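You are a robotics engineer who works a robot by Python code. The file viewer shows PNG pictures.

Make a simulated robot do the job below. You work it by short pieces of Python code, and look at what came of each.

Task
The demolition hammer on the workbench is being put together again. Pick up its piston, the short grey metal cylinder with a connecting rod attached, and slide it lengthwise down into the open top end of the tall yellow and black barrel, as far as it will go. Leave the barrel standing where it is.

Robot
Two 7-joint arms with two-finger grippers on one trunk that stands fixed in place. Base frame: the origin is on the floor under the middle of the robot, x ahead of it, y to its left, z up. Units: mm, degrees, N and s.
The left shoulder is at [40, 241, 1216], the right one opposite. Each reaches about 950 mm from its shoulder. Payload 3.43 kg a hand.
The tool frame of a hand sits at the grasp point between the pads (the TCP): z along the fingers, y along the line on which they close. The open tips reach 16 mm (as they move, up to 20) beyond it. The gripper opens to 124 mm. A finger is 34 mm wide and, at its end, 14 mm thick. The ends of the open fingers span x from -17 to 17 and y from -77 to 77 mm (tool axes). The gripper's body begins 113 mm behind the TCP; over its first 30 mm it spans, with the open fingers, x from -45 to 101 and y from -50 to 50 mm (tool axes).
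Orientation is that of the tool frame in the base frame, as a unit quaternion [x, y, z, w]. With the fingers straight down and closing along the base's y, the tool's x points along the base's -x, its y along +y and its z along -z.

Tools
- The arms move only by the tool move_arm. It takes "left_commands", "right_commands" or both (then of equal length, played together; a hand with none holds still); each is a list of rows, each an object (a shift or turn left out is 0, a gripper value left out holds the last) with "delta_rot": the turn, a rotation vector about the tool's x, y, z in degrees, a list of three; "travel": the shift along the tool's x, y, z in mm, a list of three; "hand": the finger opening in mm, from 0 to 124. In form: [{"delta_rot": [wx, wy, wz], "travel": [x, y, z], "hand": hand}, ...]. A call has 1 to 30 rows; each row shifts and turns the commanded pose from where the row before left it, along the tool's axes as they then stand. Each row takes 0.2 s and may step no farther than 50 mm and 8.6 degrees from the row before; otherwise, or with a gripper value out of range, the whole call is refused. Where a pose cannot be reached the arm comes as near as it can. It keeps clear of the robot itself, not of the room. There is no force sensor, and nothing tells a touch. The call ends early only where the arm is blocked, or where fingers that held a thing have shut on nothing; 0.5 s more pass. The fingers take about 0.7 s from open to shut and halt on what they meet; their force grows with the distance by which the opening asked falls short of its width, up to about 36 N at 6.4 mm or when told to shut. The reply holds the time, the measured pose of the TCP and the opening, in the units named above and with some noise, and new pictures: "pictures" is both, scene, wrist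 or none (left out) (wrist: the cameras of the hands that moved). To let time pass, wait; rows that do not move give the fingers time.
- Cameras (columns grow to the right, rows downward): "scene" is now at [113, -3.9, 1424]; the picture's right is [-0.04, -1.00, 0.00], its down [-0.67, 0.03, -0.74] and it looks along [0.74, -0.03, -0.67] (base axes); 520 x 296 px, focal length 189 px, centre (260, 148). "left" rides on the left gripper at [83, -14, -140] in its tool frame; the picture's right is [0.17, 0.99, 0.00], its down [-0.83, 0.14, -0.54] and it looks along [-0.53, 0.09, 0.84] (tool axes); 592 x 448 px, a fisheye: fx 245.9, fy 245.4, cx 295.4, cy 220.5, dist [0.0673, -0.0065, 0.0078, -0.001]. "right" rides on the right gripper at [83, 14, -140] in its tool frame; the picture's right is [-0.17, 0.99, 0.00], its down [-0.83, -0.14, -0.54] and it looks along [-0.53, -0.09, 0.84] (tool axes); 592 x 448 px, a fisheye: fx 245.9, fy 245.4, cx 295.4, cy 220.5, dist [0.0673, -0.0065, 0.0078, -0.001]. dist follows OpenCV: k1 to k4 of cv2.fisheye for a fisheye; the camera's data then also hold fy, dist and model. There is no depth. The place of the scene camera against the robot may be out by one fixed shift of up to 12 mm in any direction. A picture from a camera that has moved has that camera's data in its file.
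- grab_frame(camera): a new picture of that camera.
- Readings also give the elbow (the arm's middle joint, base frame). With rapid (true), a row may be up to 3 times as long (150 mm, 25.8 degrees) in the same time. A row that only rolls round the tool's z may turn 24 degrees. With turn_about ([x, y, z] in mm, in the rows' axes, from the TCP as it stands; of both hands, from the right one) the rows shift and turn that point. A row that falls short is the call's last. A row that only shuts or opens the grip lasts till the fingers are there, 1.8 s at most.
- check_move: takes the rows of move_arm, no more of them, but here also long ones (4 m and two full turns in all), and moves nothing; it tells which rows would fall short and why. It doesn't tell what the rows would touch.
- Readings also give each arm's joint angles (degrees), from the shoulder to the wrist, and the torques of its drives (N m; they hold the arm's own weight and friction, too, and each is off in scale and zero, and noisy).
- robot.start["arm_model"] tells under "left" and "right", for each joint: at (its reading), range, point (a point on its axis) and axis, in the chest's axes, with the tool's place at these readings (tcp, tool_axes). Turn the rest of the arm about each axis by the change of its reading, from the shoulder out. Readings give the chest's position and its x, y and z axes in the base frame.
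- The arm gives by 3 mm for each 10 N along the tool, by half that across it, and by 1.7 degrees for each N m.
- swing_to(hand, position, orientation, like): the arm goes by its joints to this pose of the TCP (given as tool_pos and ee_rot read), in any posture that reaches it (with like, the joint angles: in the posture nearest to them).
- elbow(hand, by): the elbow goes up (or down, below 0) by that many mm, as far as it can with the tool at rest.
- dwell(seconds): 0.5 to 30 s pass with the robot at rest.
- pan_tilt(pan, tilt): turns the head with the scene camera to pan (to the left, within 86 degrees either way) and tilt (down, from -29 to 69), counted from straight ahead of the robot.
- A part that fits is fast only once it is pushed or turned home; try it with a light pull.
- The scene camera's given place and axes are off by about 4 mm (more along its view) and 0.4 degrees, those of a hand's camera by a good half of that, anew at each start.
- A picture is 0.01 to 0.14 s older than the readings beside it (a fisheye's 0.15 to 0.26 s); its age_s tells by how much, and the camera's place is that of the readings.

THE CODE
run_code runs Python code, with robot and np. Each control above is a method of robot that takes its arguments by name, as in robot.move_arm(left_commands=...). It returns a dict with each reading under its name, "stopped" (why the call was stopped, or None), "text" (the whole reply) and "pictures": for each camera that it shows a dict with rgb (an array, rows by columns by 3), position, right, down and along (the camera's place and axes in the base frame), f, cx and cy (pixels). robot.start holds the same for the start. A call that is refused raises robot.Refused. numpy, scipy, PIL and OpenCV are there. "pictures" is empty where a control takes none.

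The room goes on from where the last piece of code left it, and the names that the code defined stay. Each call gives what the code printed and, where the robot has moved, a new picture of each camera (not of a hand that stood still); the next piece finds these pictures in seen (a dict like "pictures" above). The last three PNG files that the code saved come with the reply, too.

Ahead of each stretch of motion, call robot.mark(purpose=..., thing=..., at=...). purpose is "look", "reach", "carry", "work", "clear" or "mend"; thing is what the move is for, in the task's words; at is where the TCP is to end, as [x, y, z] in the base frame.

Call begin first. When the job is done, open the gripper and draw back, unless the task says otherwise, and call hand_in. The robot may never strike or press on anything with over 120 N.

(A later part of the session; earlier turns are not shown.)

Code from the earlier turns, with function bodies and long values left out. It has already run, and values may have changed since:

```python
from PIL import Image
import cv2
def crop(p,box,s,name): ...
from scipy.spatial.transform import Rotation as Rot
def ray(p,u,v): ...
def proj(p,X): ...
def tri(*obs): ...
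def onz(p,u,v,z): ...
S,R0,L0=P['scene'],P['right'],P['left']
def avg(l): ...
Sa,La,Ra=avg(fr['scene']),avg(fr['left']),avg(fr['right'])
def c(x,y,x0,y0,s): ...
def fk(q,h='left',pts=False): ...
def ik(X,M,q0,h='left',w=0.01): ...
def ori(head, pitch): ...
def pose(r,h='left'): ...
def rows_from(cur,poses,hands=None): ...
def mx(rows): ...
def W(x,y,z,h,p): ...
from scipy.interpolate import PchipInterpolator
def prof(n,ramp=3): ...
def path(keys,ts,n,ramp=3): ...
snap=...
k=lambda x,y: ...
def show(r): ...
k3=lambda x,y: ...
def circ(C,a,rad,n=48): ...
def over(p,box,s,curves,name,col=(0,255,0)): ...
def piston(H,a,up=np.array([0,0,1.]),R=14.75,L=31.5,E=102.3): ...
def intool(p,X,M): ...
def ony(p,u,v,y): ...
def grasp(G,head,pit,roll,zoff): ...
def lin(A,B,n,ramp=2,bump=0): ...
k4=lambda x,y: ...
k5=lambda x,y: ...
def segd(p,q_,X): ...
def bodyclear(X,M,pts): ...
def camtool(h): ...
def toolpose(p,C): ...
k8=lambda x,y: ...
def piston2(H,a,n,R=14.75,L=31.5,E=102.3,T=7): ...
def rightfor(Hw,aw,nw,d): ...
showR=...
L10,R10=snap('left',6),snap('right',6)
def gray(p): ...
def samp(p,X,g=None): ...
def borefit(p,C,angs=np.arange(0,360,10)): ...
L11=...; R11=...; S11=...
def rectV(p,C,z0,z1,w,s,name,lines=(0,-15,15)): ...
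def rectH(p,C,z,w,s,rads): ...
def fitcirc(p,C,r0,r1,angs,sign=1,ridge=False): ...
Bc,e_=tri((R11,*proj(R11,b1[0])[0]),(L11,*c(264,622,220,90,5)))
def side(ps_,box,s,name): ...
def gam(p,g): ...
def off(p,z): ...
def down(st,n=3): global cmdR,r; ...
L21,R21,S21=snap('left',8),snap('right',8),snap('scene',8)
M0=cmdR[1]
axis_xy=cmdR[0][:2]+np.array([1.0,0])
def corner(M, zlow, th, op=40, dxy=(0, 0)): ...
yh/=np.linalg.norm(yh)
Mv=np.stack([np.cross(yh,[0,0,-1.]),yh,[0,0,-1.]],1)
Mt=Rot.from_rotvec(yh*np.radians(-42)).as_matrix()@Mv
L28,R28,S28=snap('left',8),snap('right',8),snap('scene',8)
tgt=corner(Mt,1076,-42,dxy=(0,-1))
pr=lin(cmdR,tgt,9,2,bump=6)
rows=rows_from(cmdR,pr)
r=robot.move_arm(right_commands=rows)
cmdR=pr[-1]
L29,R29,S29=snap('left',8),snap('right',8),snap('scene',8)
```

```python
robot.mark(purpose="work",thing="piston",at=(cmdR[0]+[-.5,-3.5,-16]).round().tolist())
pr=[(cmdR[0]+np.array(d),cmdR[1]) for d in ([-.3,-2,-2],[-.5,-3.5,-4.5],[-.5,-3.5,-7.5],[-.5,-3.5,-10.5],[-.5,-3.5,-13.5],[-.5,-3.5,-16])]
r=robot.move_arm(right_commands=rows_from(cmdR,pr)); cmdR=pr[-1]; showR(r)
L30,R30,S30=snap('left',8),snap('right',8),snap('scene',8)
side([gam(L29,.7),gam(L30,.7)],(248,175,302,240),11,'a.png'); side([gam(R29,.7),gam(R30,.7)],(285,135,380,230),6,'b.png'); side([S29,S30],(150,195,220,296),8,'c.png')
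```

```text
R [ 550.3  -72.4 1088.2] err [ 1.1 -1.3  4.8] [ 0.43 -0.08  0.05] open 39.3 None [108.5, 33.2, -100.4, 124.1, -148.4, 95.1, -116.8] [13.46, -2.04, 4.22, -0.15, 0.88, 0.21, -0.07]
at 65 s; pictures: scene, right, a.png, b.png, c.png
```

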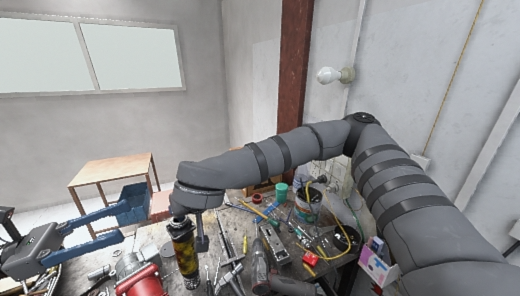

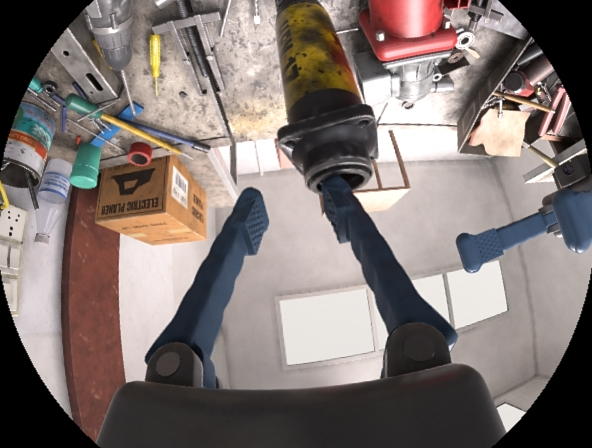

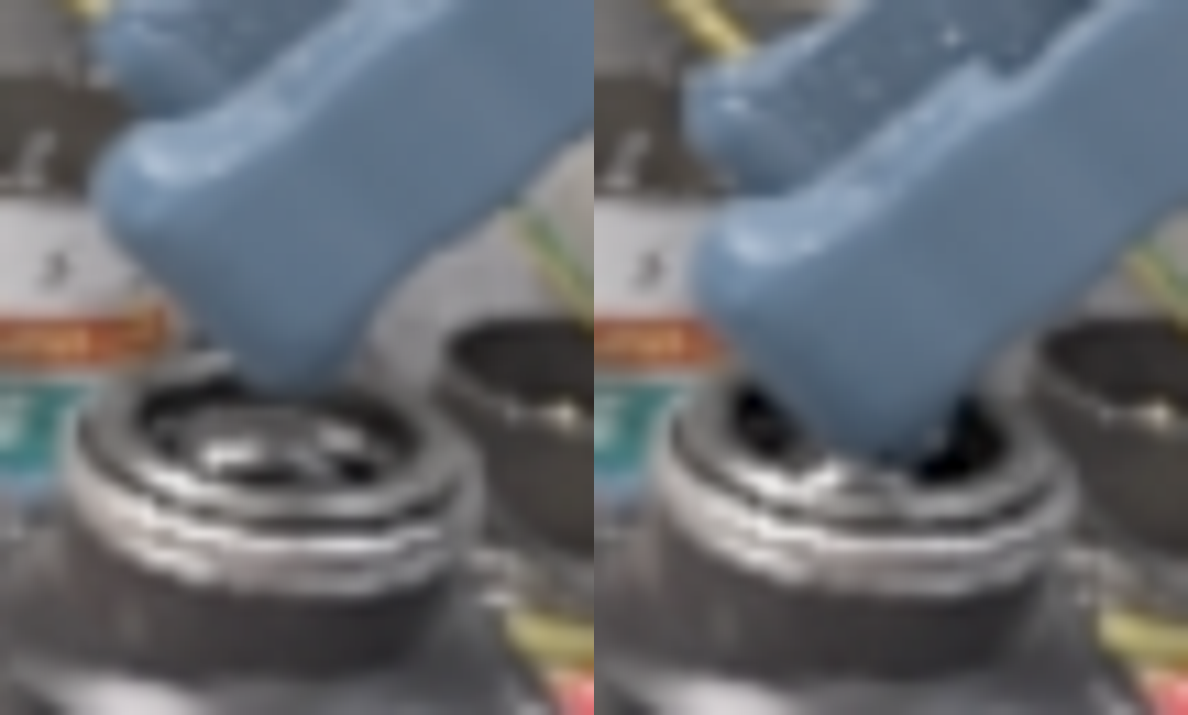

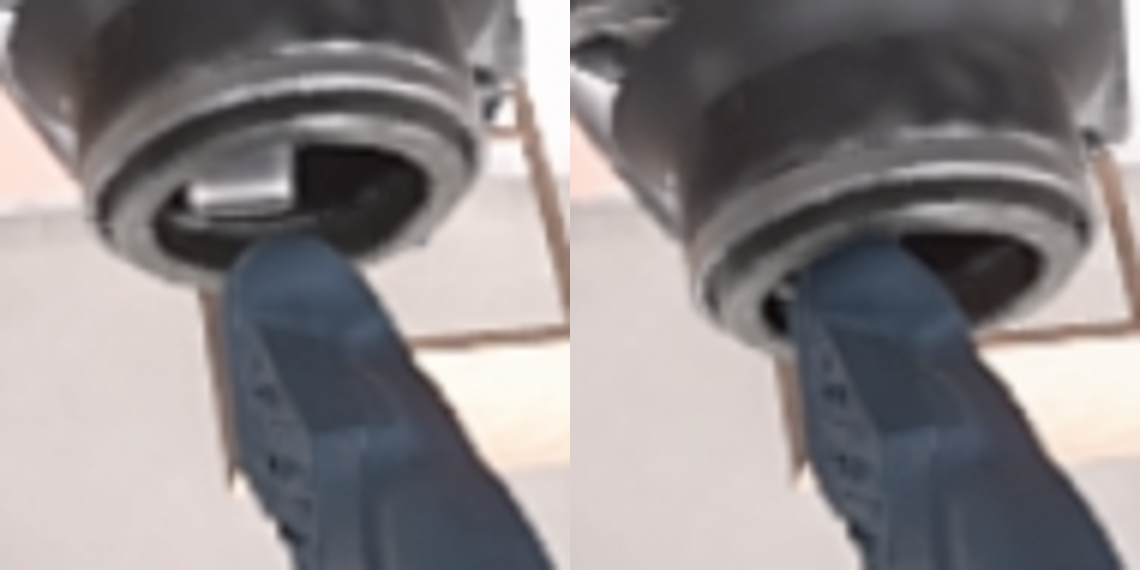

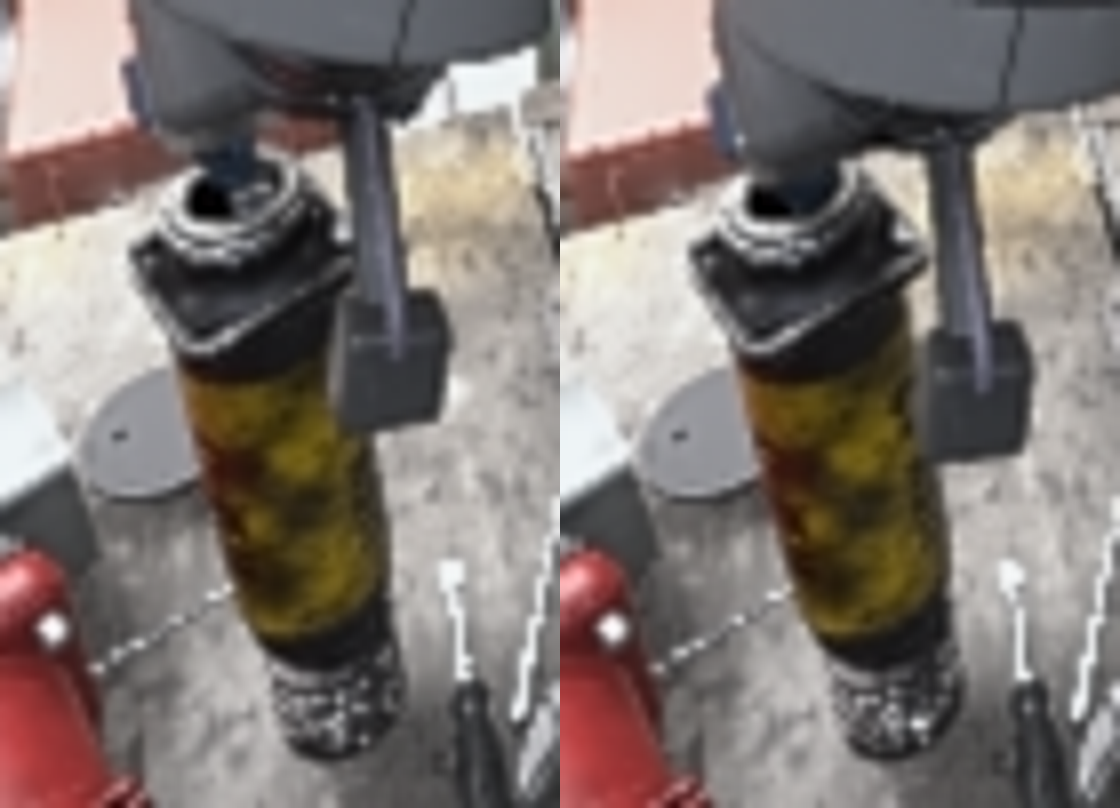

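```python
def step(d,n=3):
    global r,cmdR
    pr=[(cmdR[0]+np.array(d,float)*(i+1)/n,cmdR[1]) for i in range(n)]
    r=robot.move_arm(right_commands=rows_from(cmdR,pr)); cmdR=pr[-1]; showR(r)
robot.mark(purpose="work",thing="piston",at=[550,-71,1081])
step([0,1,-7])
L31,R31,S31=snap('left',8),snap('right',8),snap('scene',8)
side([gam(L30,.7),gam(L31,.7)],(248,175,302,240),11,'a.png'); side([gam(R30,.7),gam(R31,.7)],(285,135,380,230),6,'b.png'); side([S30,S31],(150,195,220,296),8,'c.png')
```

```text
R [ 550.6  -72.8 1082. ] err [ 1.4 -2.7  5.6] [ 0.82 -0.32  0.32] open 39.3 None [107.9, 33.2, -100.7, 124.3, -149.3, 94.7, -116.1] [11.71, -2.42, 2.69, 0.32, 1.36, 0.42, -0.1]
at 66 s; pictures: scene, right, a.png, b.png, c.png
```

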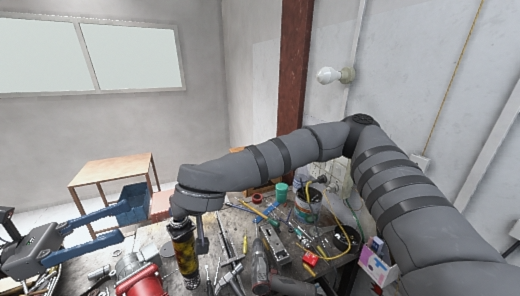

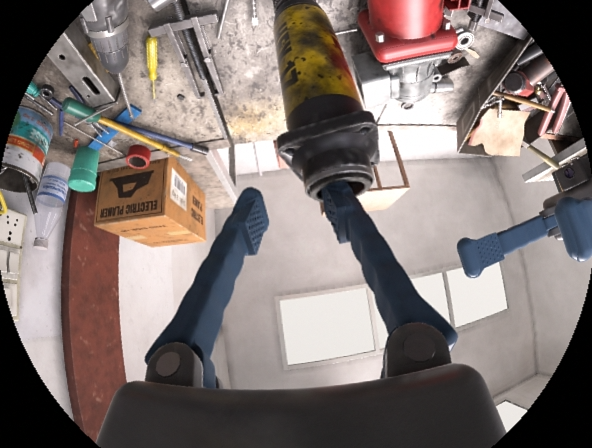

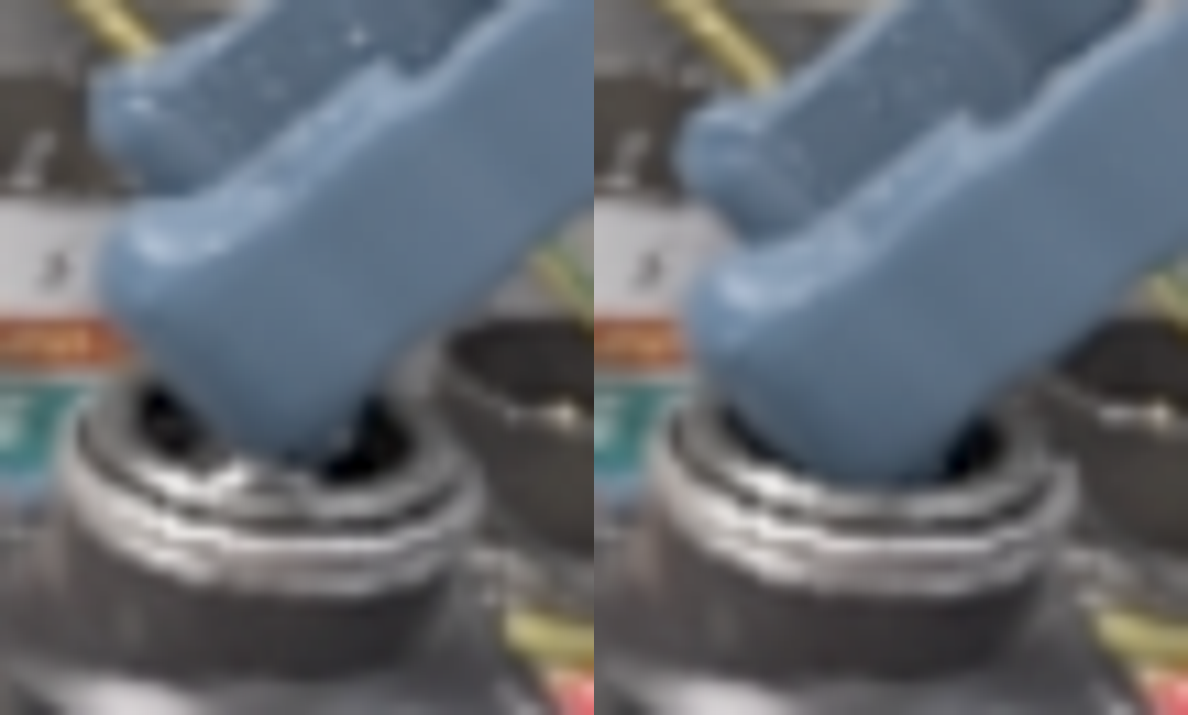

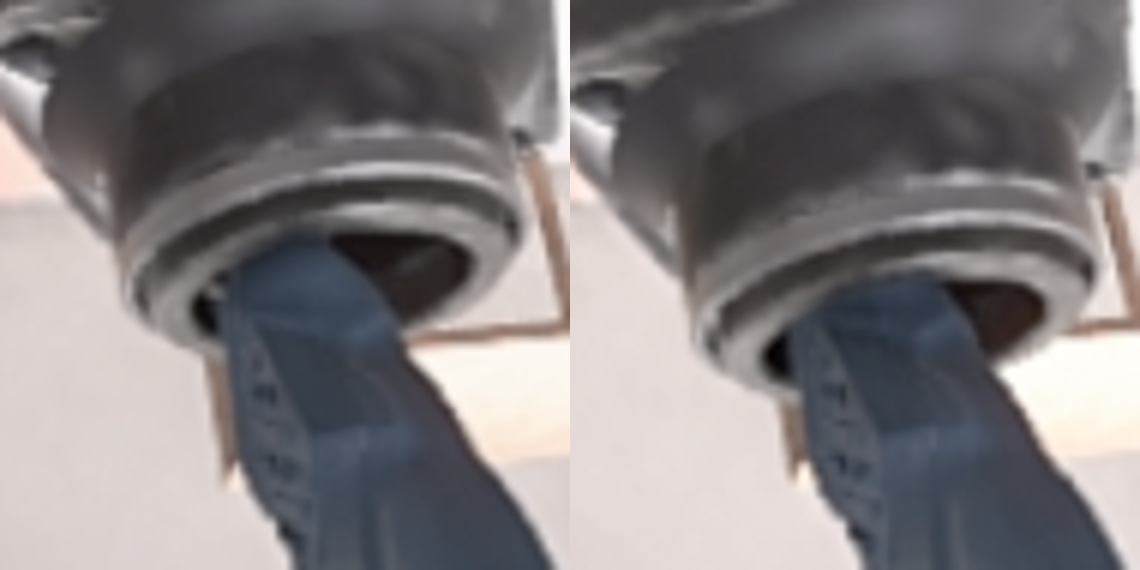

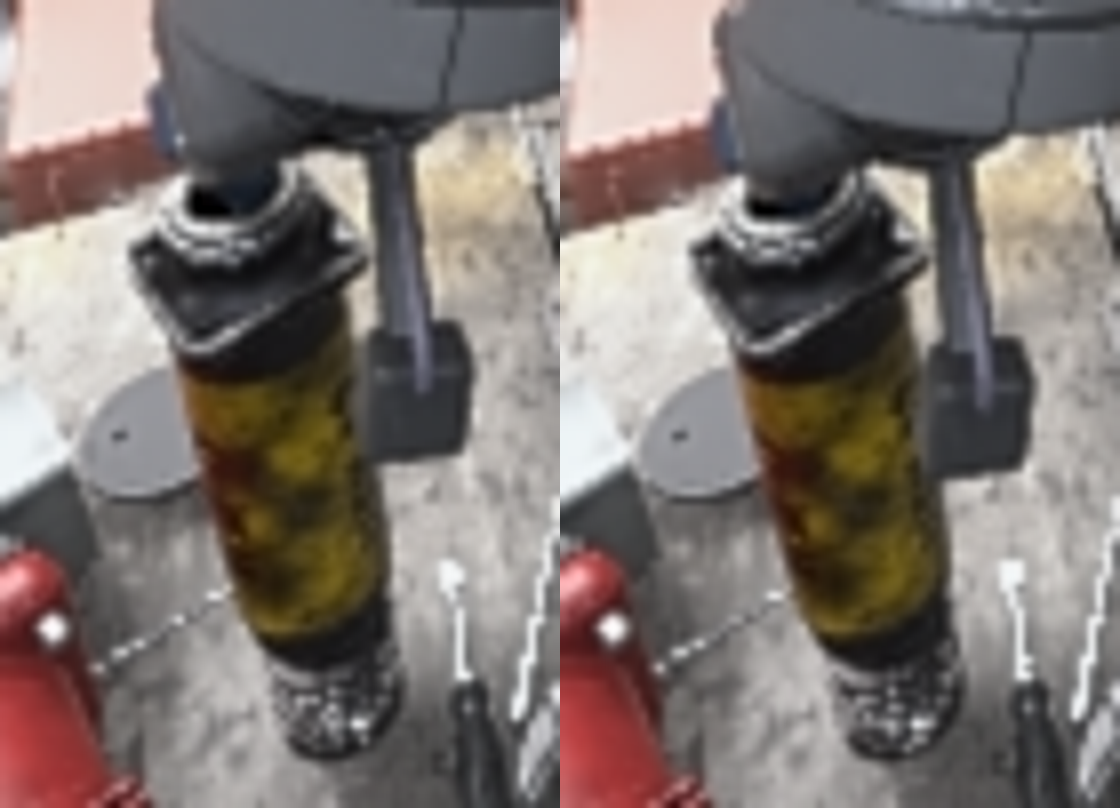

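```python
robot.mark(purpose="work",thing="piston",at=[548,-70,1070])
for d in ([-1.2,1.5,-5],[-1,1,-5],[0,0,-5]):
    z0=r['right_tool_pos'][2]; step(d)
    if r['stopped'] or r['right_joint torques'][0]<9: break
L32,R32,S32=snap('left',8),snap('right',8),snap('scene',8)
side([gam(L31,.7),gam(L32,.7)],(248,175,302,240),11,'a.png'); side([gam(R31,.7),gam(R32,.7)],(285,135,390,240),6,'b.png'); side([S31,S32],(150,195,220,296),8,'c.png')
```

```text
R [ 550.7  -70.1 1078. ] err [ 2.7 -1.5  6.6] [ 0.79 -0.21  0.07] open 39.3 None [107.4, 32.9, -101.1, 124.5, -150.0, 94.7, -115.4] [11.78, -2.85, 2.66, 0.25, 1.37, 0.58, -0.12]
R [ 548.5  -68.9 1073.8] err [ 1.5 -1.3  7.4] [ 0.9  -0.31  0.11] open 39.3 None [107.1, 32.6, -101.4, 124.7, -150.7, 94.7, -114.7] [11.25, -2.68, 2.23, 0.14, 1.52, 0.63, -0.14]
R [ 547.1  -69.2 1072.4] err [ 0.1 -1.6 11. ] [ 1.2  -0.71  0.34] open 40.1 None [106.8, 32.8, -101.5, 125.1, -151.4, 94.3, -114.3] [8.31, -1.59, -0.44, 0.07, 2.32, 1.1, -0.22]
at 69 s; pictures: scene, right, a.png, b.png, c.png
```

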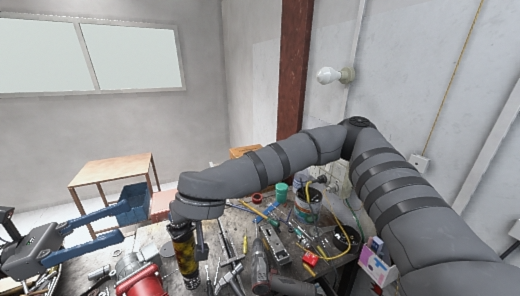

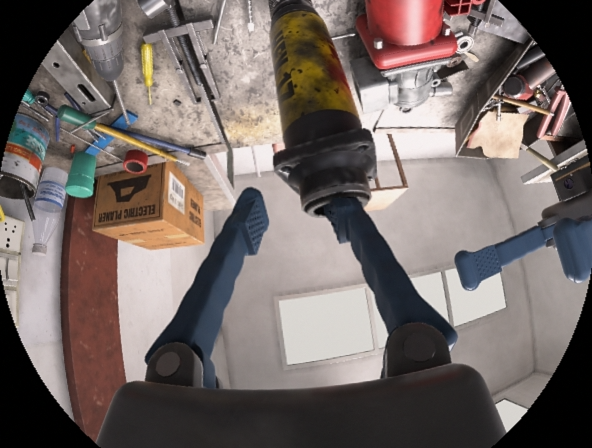

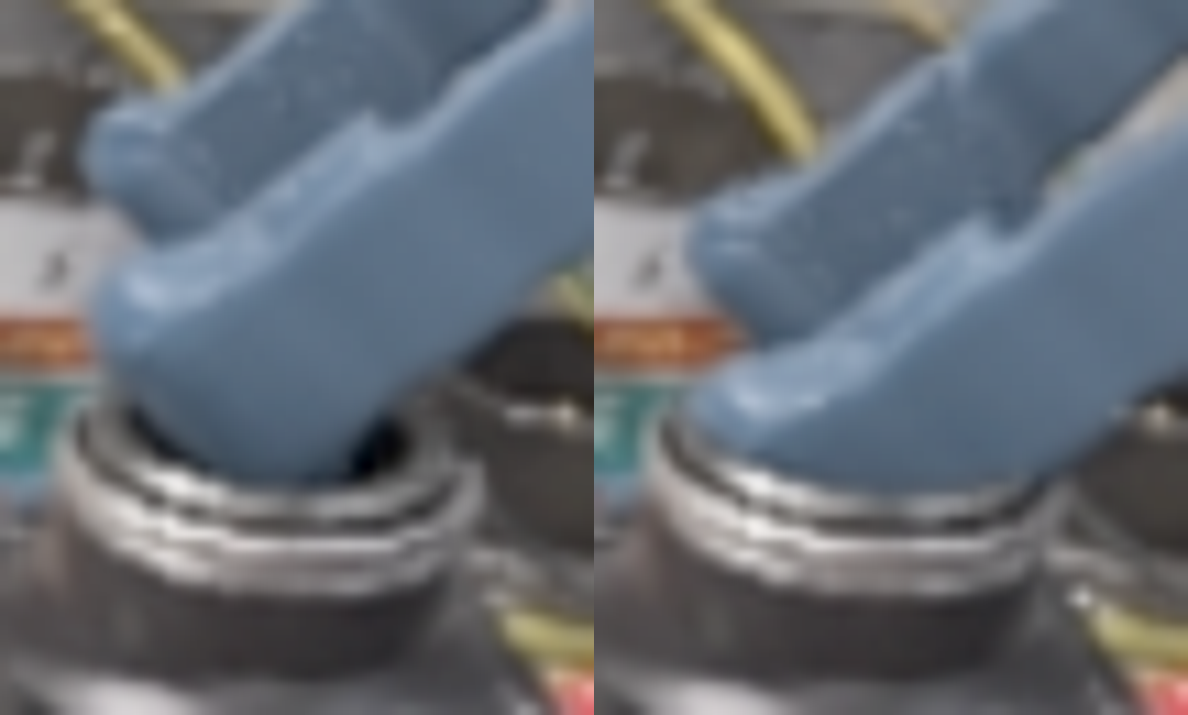

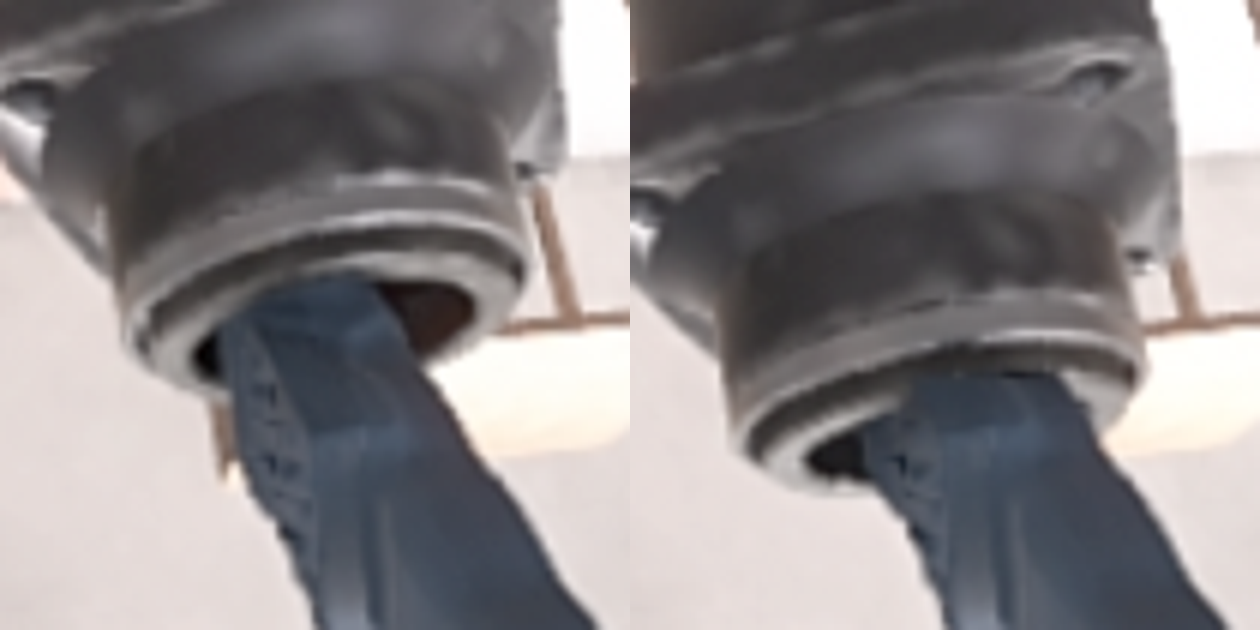

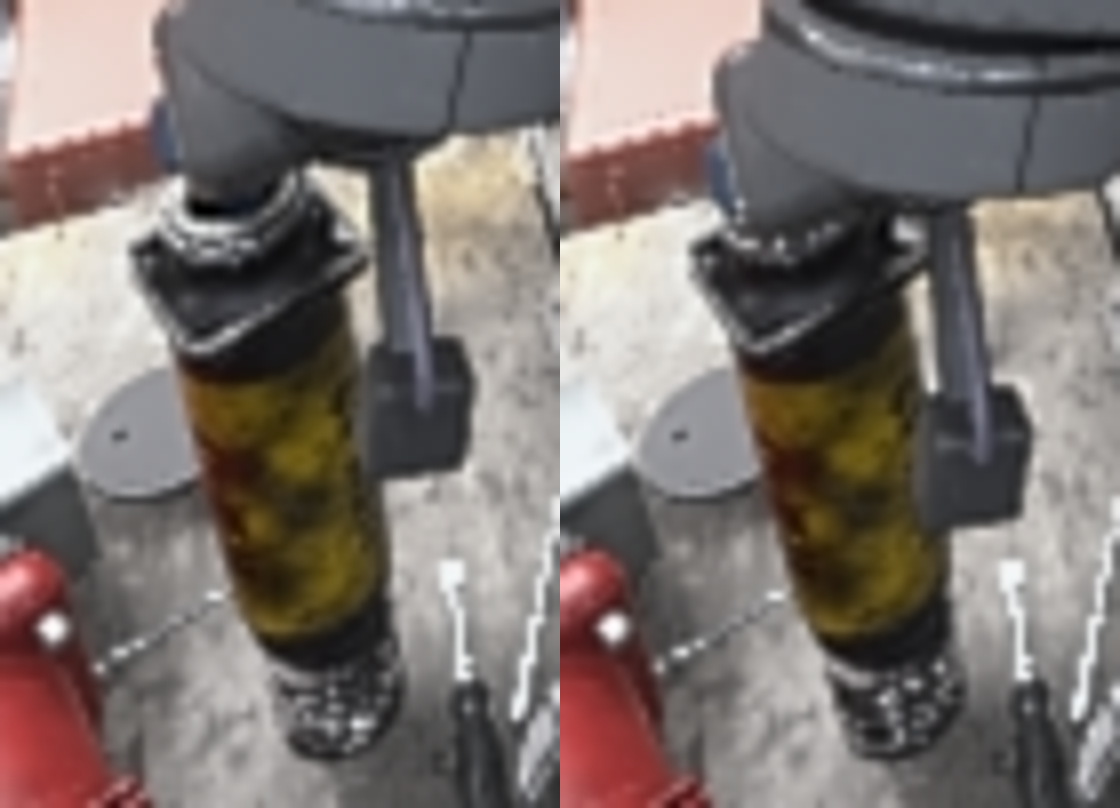

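```python
def rectT(p,x0,x1,y0,y1,z,s):
    xs=np.arange(x0,x1,1/s); ys=np.arange(y0,y1,1/s); Y,X=np.meshgrid(ys,xs)
    uv=proj(p,np.stack([X,Y,0*X+z],-1).reshape(-1,3)).reshape(*X.shape,2).astype(np.float32)
    im=cv2.remap(p['rgb'],uv[...,0],uv[...,1],cv2.INTER_CUBIC)
    for x in range(int(np.ceil(x0/20))*20,int(x1),20): cv2.putText(im,'-%d'%x,(0,int((x-x0)*s)+4),0,.4,(255,0,0),1)
    for y in range(int(np.ceil(y0/20))*20,int(y1),20): cv2.putText(im,'|%d'%y,(int((y-y0)*s)-1,10),0,.4,(255,0,0),1)
    return im
Image.fromarray(np.hstack([rectT(p,410,630,-160,-50,806,4) for p in (R28,R11,Ra)])).save('a.png')
crop(R28,(180,40,330,230),6,'b.png'); crop(L11,(240,270,370,385),8,'c.png')
```

```text
at 69 s; pictures: a.png, b.png, c.png
```

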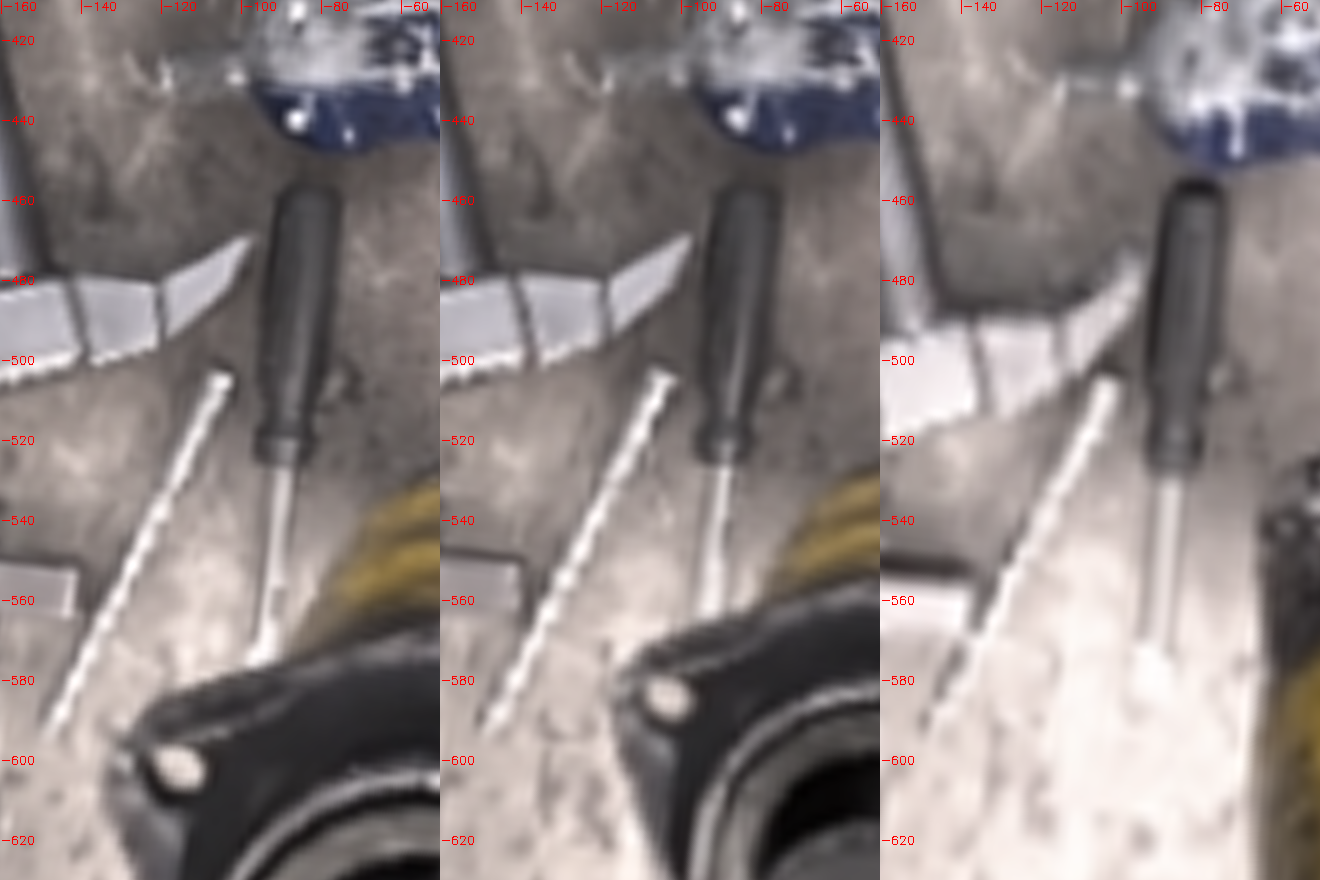

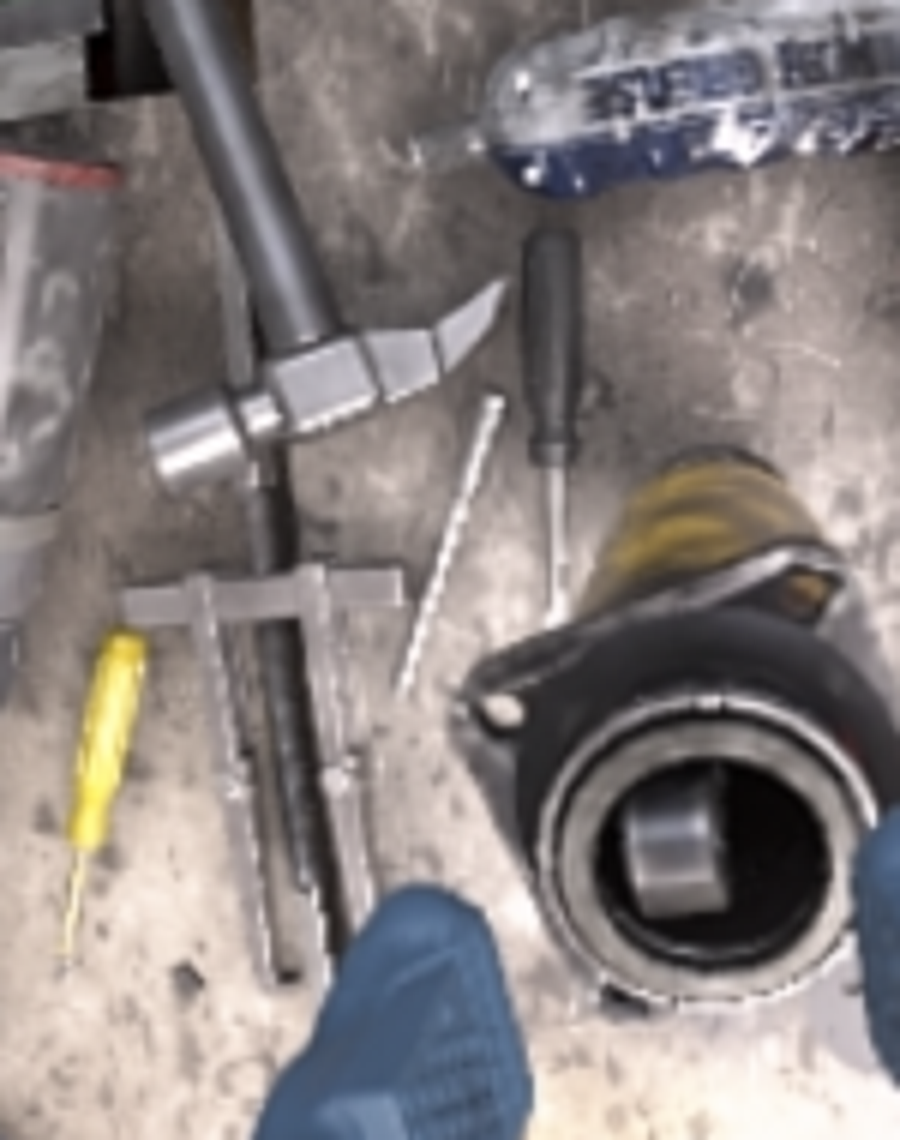

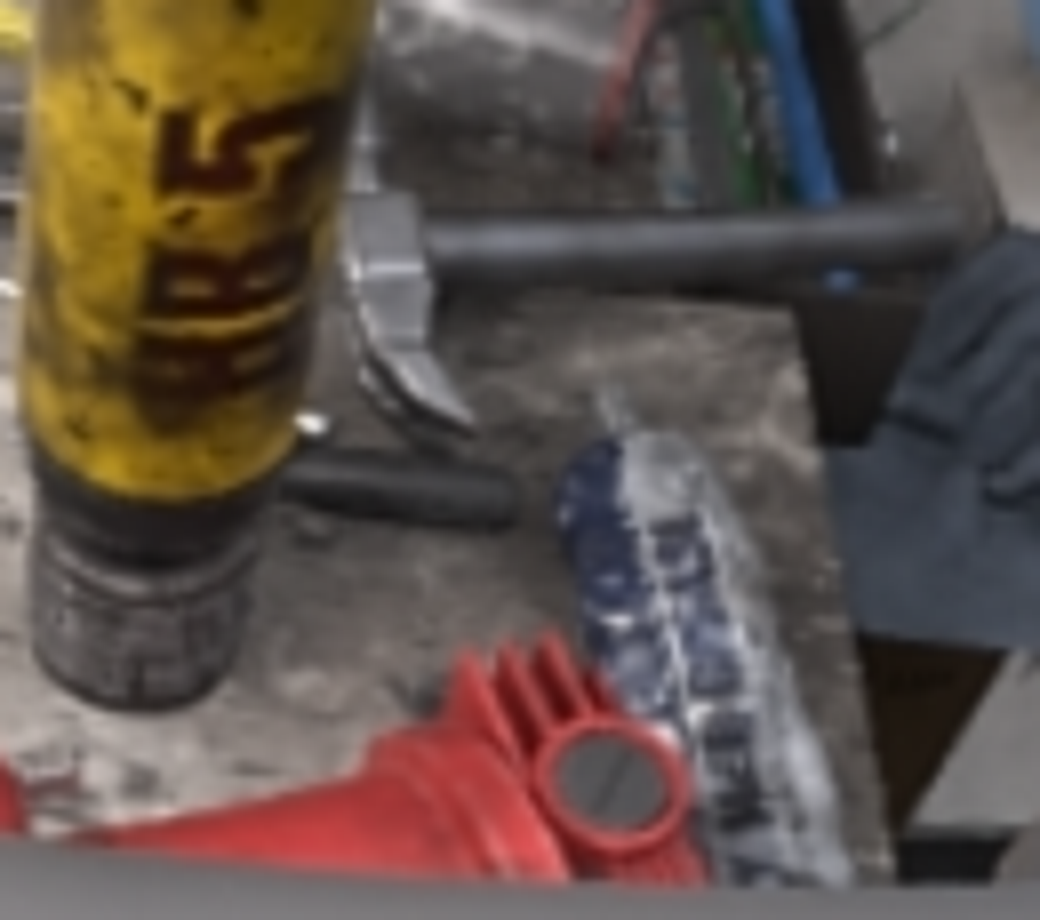

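```python
Image.fromarray(rectT(R28,380,900,-520,-80,806,2.3)).save('a.png')
Image.fromarray(rectT(R29,520,900,-440,-100,806,3)).save('b.png')
Image.fromarray(rectT(R10,360,760,0,400,806,2.6)).save('c.png')
```

```text
at 69 s; pictures: a.png, b.png, c.png
```

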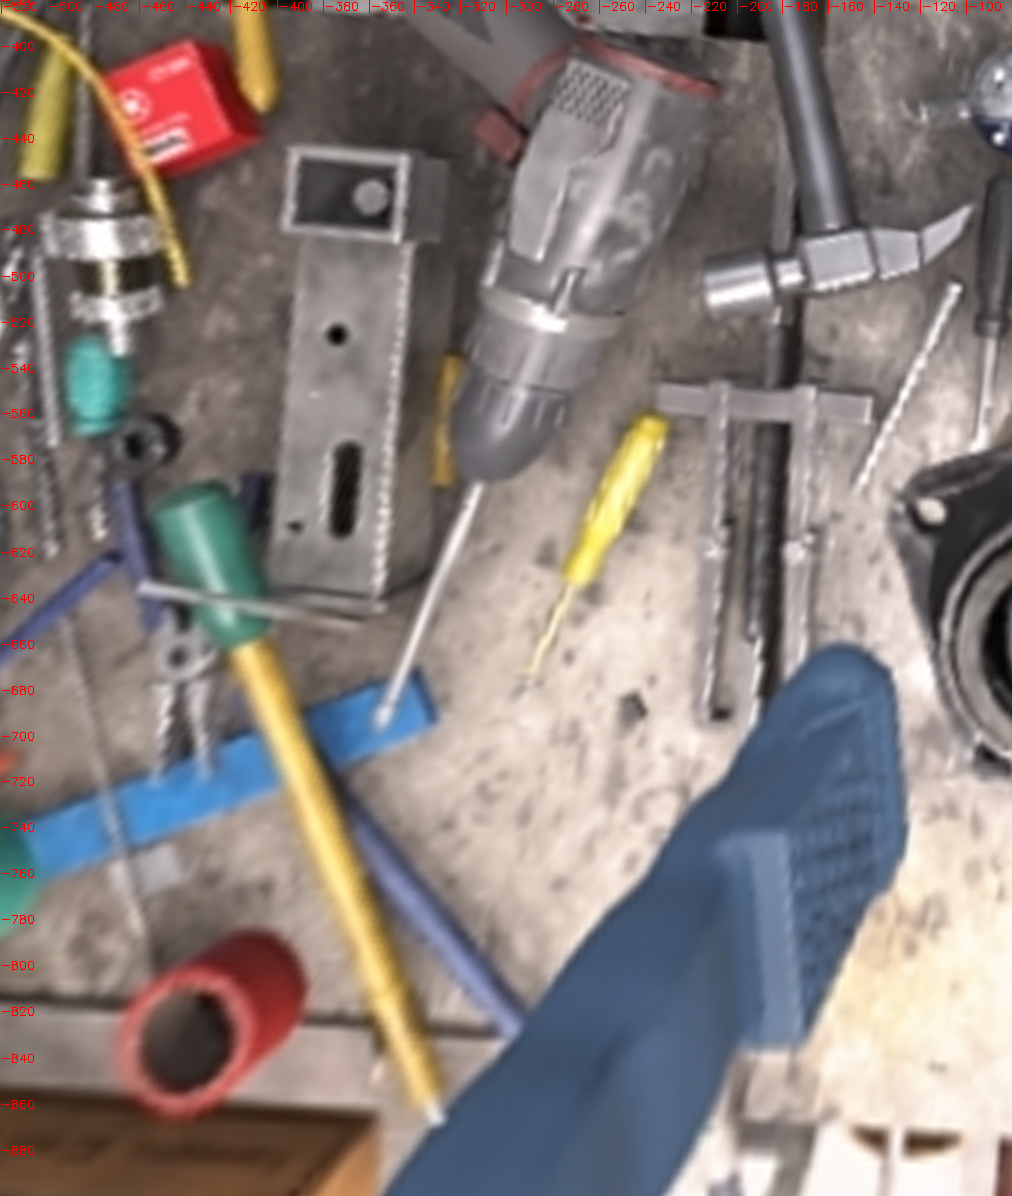

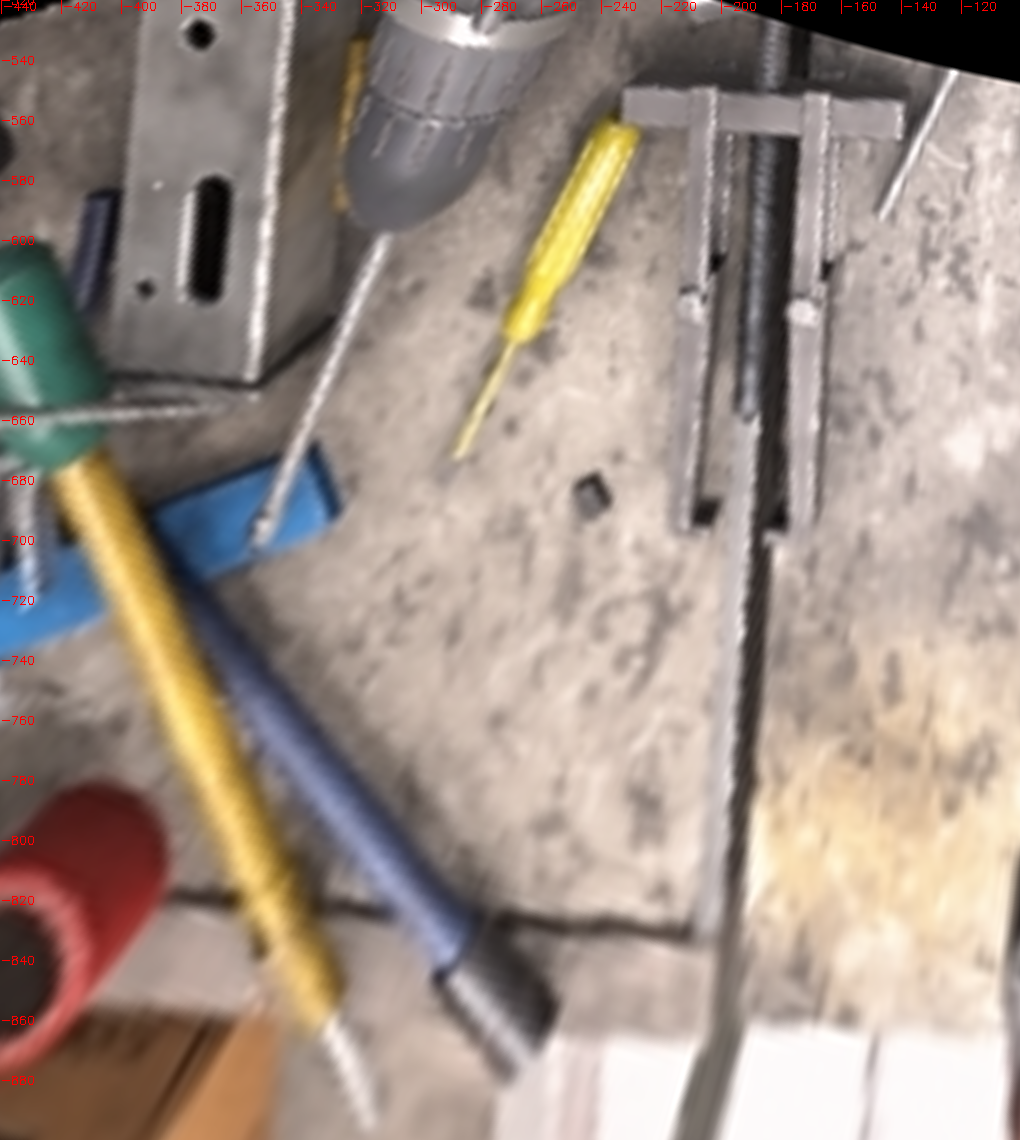

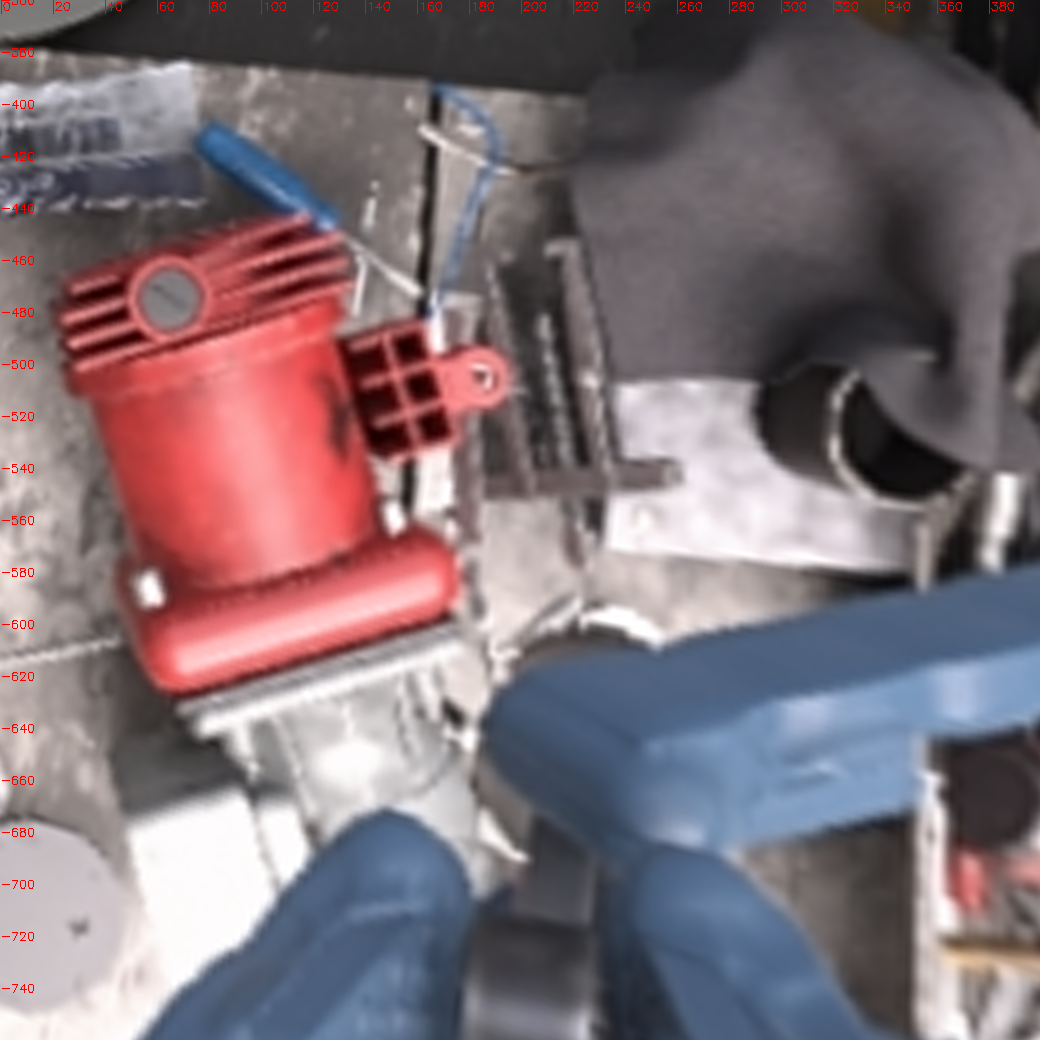

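```python
def fromT(p,px,py,x0,y0,z,s): return (p,*proj(p,[x0+py/s,y0+px/s,z])[0])
A28=lambda px,py:fromT(R28,px,py,380,-520,806,2.3); A29=lambda px,py:fromT(R29,px,py,520,-440,806,3)
A0=lambda px,py:(Ra,*c(px,py,90,130,4.5))
print('collar',tri(A28(574,585),A29(517,342),A0(707,508)))
print('tip',tri(A28(529,678),A29(457,458),A0(695,548)))
print('butt',tri(A28(655,420),A29(622,122),A0(735,402),(L0,*c(82,292,120,100,4.5))))
print('chuck tip',tri(A28(480,480),A29(383,234),A0(632,470)))
print('bit tip',tri(A28(381,722),A29(258,540),A0(615,598)))
print('nut',tri(A28(634,708),A29(592,496),A0(763,571)))
print('bar end',tri(A28(660,396),A29(624,106),A0(740,390)))
cur=(cmdR[0]+[0,0,60],cmdR[1])
for psi in (50,65,80):
    ks=[cur,W(555,-120,1170,95,8),W(610,-230,1080,30,4),W(645,-274,900,-27,0),W(650,-277,822,-27,0),W(645,-274,950,-20,5),W(600,-200,1130,psi*.6,45),W(549,-43,1200,psi,90),W(549,-43,1085,psi,90)]
    print(psi,robot.check_move(right_commands=rows_from(cmdR,ks))['text'])
```

```text
collar (array([ 633.4, -267.9,  806.8]), [1.9, 0.7, 1.3])
tip (array([ 674. , -289.1,  800.8]), [4.0, 2.4, 6.3])
butt (array([ 564. , -235.5,  800.4]), [2.1, 0.6, 1.0, 1.5])
chuck tip (array([ 582.3, -294.9,  831.8]), [0.7, 1.0, 0.3])
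bit tip (array([ 683.4, -338.5,  825.5]), [1.8, 0.7, 1.2])
nut (array([ 688.9, -244.8,  802.8]), [1.0, 0.8, 0.6])
bar end (array([ 550.5, -228.1,  813.5]), [1.6, 1.2, 2.3])
50 every row is in reach
65 every row is in reach
80 every row is in reach
at 69 s; pictures: scene
```

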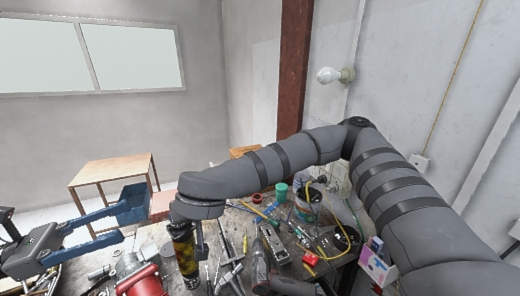

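```python
robot.mark(purpose="reach",thing="yellow screwdriver, to push the piston",at=[650,-277,822])
pr=[(cmdR[0]+np.array([0,0,d]),cmdR[1]) for d in (4,8,12,17,25,37,52)]
h0=np.degrees(np.arctan2(Mv[1,0],Mv[0,0]))%360; X0=pr[-1][0]
f=PchipInterpolator([0,.4,1],np.array([[*X0,h0,-42],[551,-88,1148,h0-32,-23],[558,-124,1155,92,0]]))
v=np.minimum(1,np.minimum(np.arange(2,17),np.arange(15,0,-1))/2.5)
pr+=[W(*f(s)) for s in np.cumsum(v)/v.sum()]
rows=rows_from(cmdR,pr); print(mx(rows))
ck=robot.check_move(right_commands=rows)['text'];print(ck)
if 'every' in ck and mx(rows)[1]<8.6:
    r=robot.move_arm(right_commands=rows); cmdR=pr[-1]; showR(r)
    L33,R33,S33=snap('left',8),snap('right',10),snap('scene',8)
    b=fitcirc(R33,[550,-42,1069.5],12,19.5,np.arange(0,360,6)); print(b,R33['position'])
    Image.fromarray(np.hstack([rectH(gam(R33,.5),b[0],1069.5,28,10,[]),rectH(gam(R33,.5),b[0],1048,28,10,[1])])).save('a.png'); side([S11,S33],(150,195,220,296),8,'c.png')
```

```text
(np.float64(14.999899266328425), np.float64(8.097991911579067))
every row is in reach
R [ 558.6 -125.4 1155.2] err [ 0.6 -1.4  0.2] [-0.24  0.08  0.11] open 40.1 None [108.4, 27.7, -88.3, 83.8, -120.3, 127.7, -79.8] [22.61, -1.12, 8.58, -1.14, 0.07, -0.03, 0.12]
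(array([ 549.71,  -37.46, 1069.5 ]), np.float64(16.61), np.float64(0.15)) [ 570.   -43.6 1293.2]
at 74 s; pictures: scene, right, a.png, c.png
```

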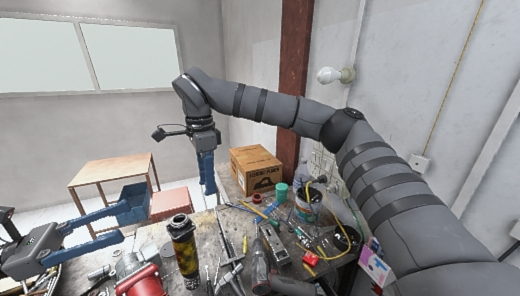

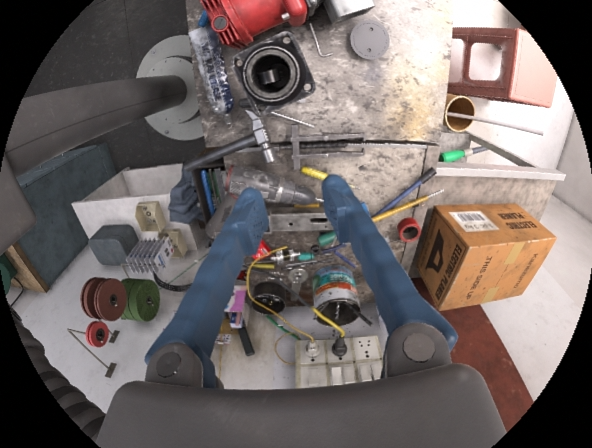

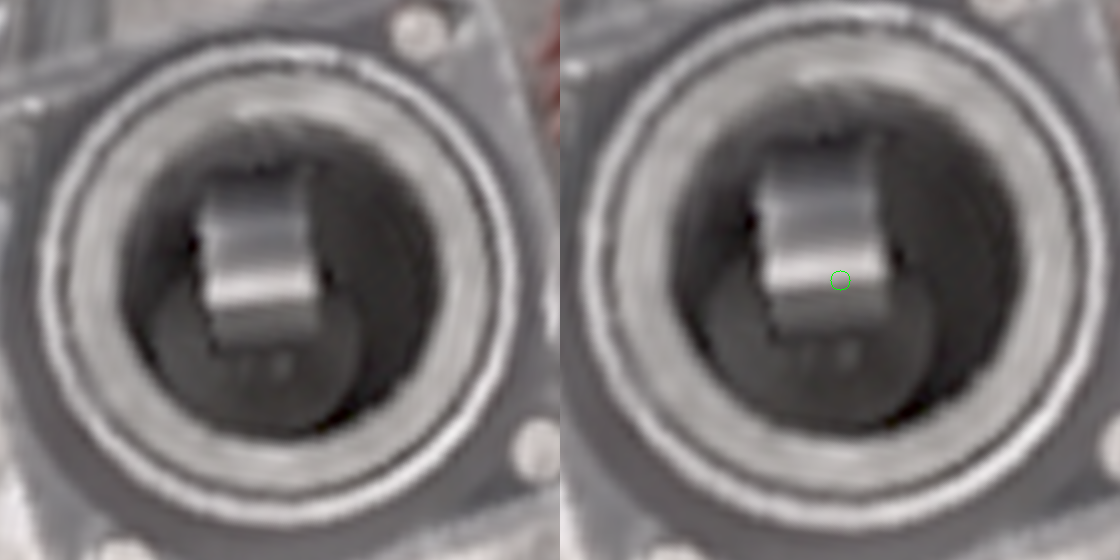

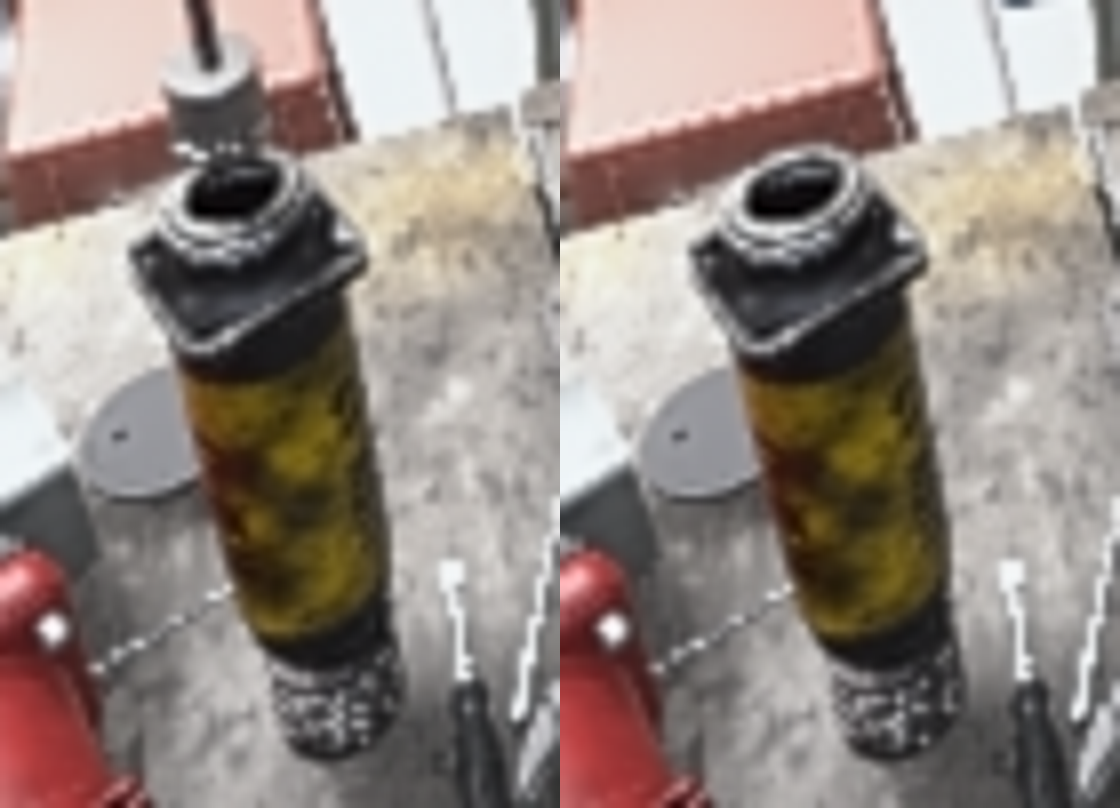

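```python
pr=path([[*cmdR[0],92,0],[615,-225,1060,25,0],[650,-277,868,-27,0]],[0,.5,1],19,3)
rows=rows_from(cmdR,pr,hands=[None]*12+[30]+[None]*6); print(mx(rows))
ck=robot.check_move(right_commands=rows)['text'];print(ck)
if 'every' in ck and mx(rows)[1]<8.6:
    robot.mark(purpose="reach",thing="yellow screwdriver, to push the piston",at=[650,-277,822])
    r=robot.move_arm(right_commands=rows); cmdR=pr[-1]; showR(r)
    R34,L34=snap('right',8),snap('left',8)
    crop(R34,(220,150,380,350),5,'a.png'); crop(L34,(170,220,280,320),8,'b.png')
```

```text
(np.float64(27.354736445449443), np.float64(8.482))
every row is in reach
R [ 652.5 -280.9  868.4] err [ 2.5 -3.9  0.4] [ 0.19  0.31 -0.18] open 29.8 None [70.6, 33.1, -70.4, 65.1, -144.1, 111.0, 20.2] [24.57, 0.6, 7.7, 3.49, 0.02, 0.07, 0.04]
at 78 s; pictures: scene, right, a.png, b.png
```

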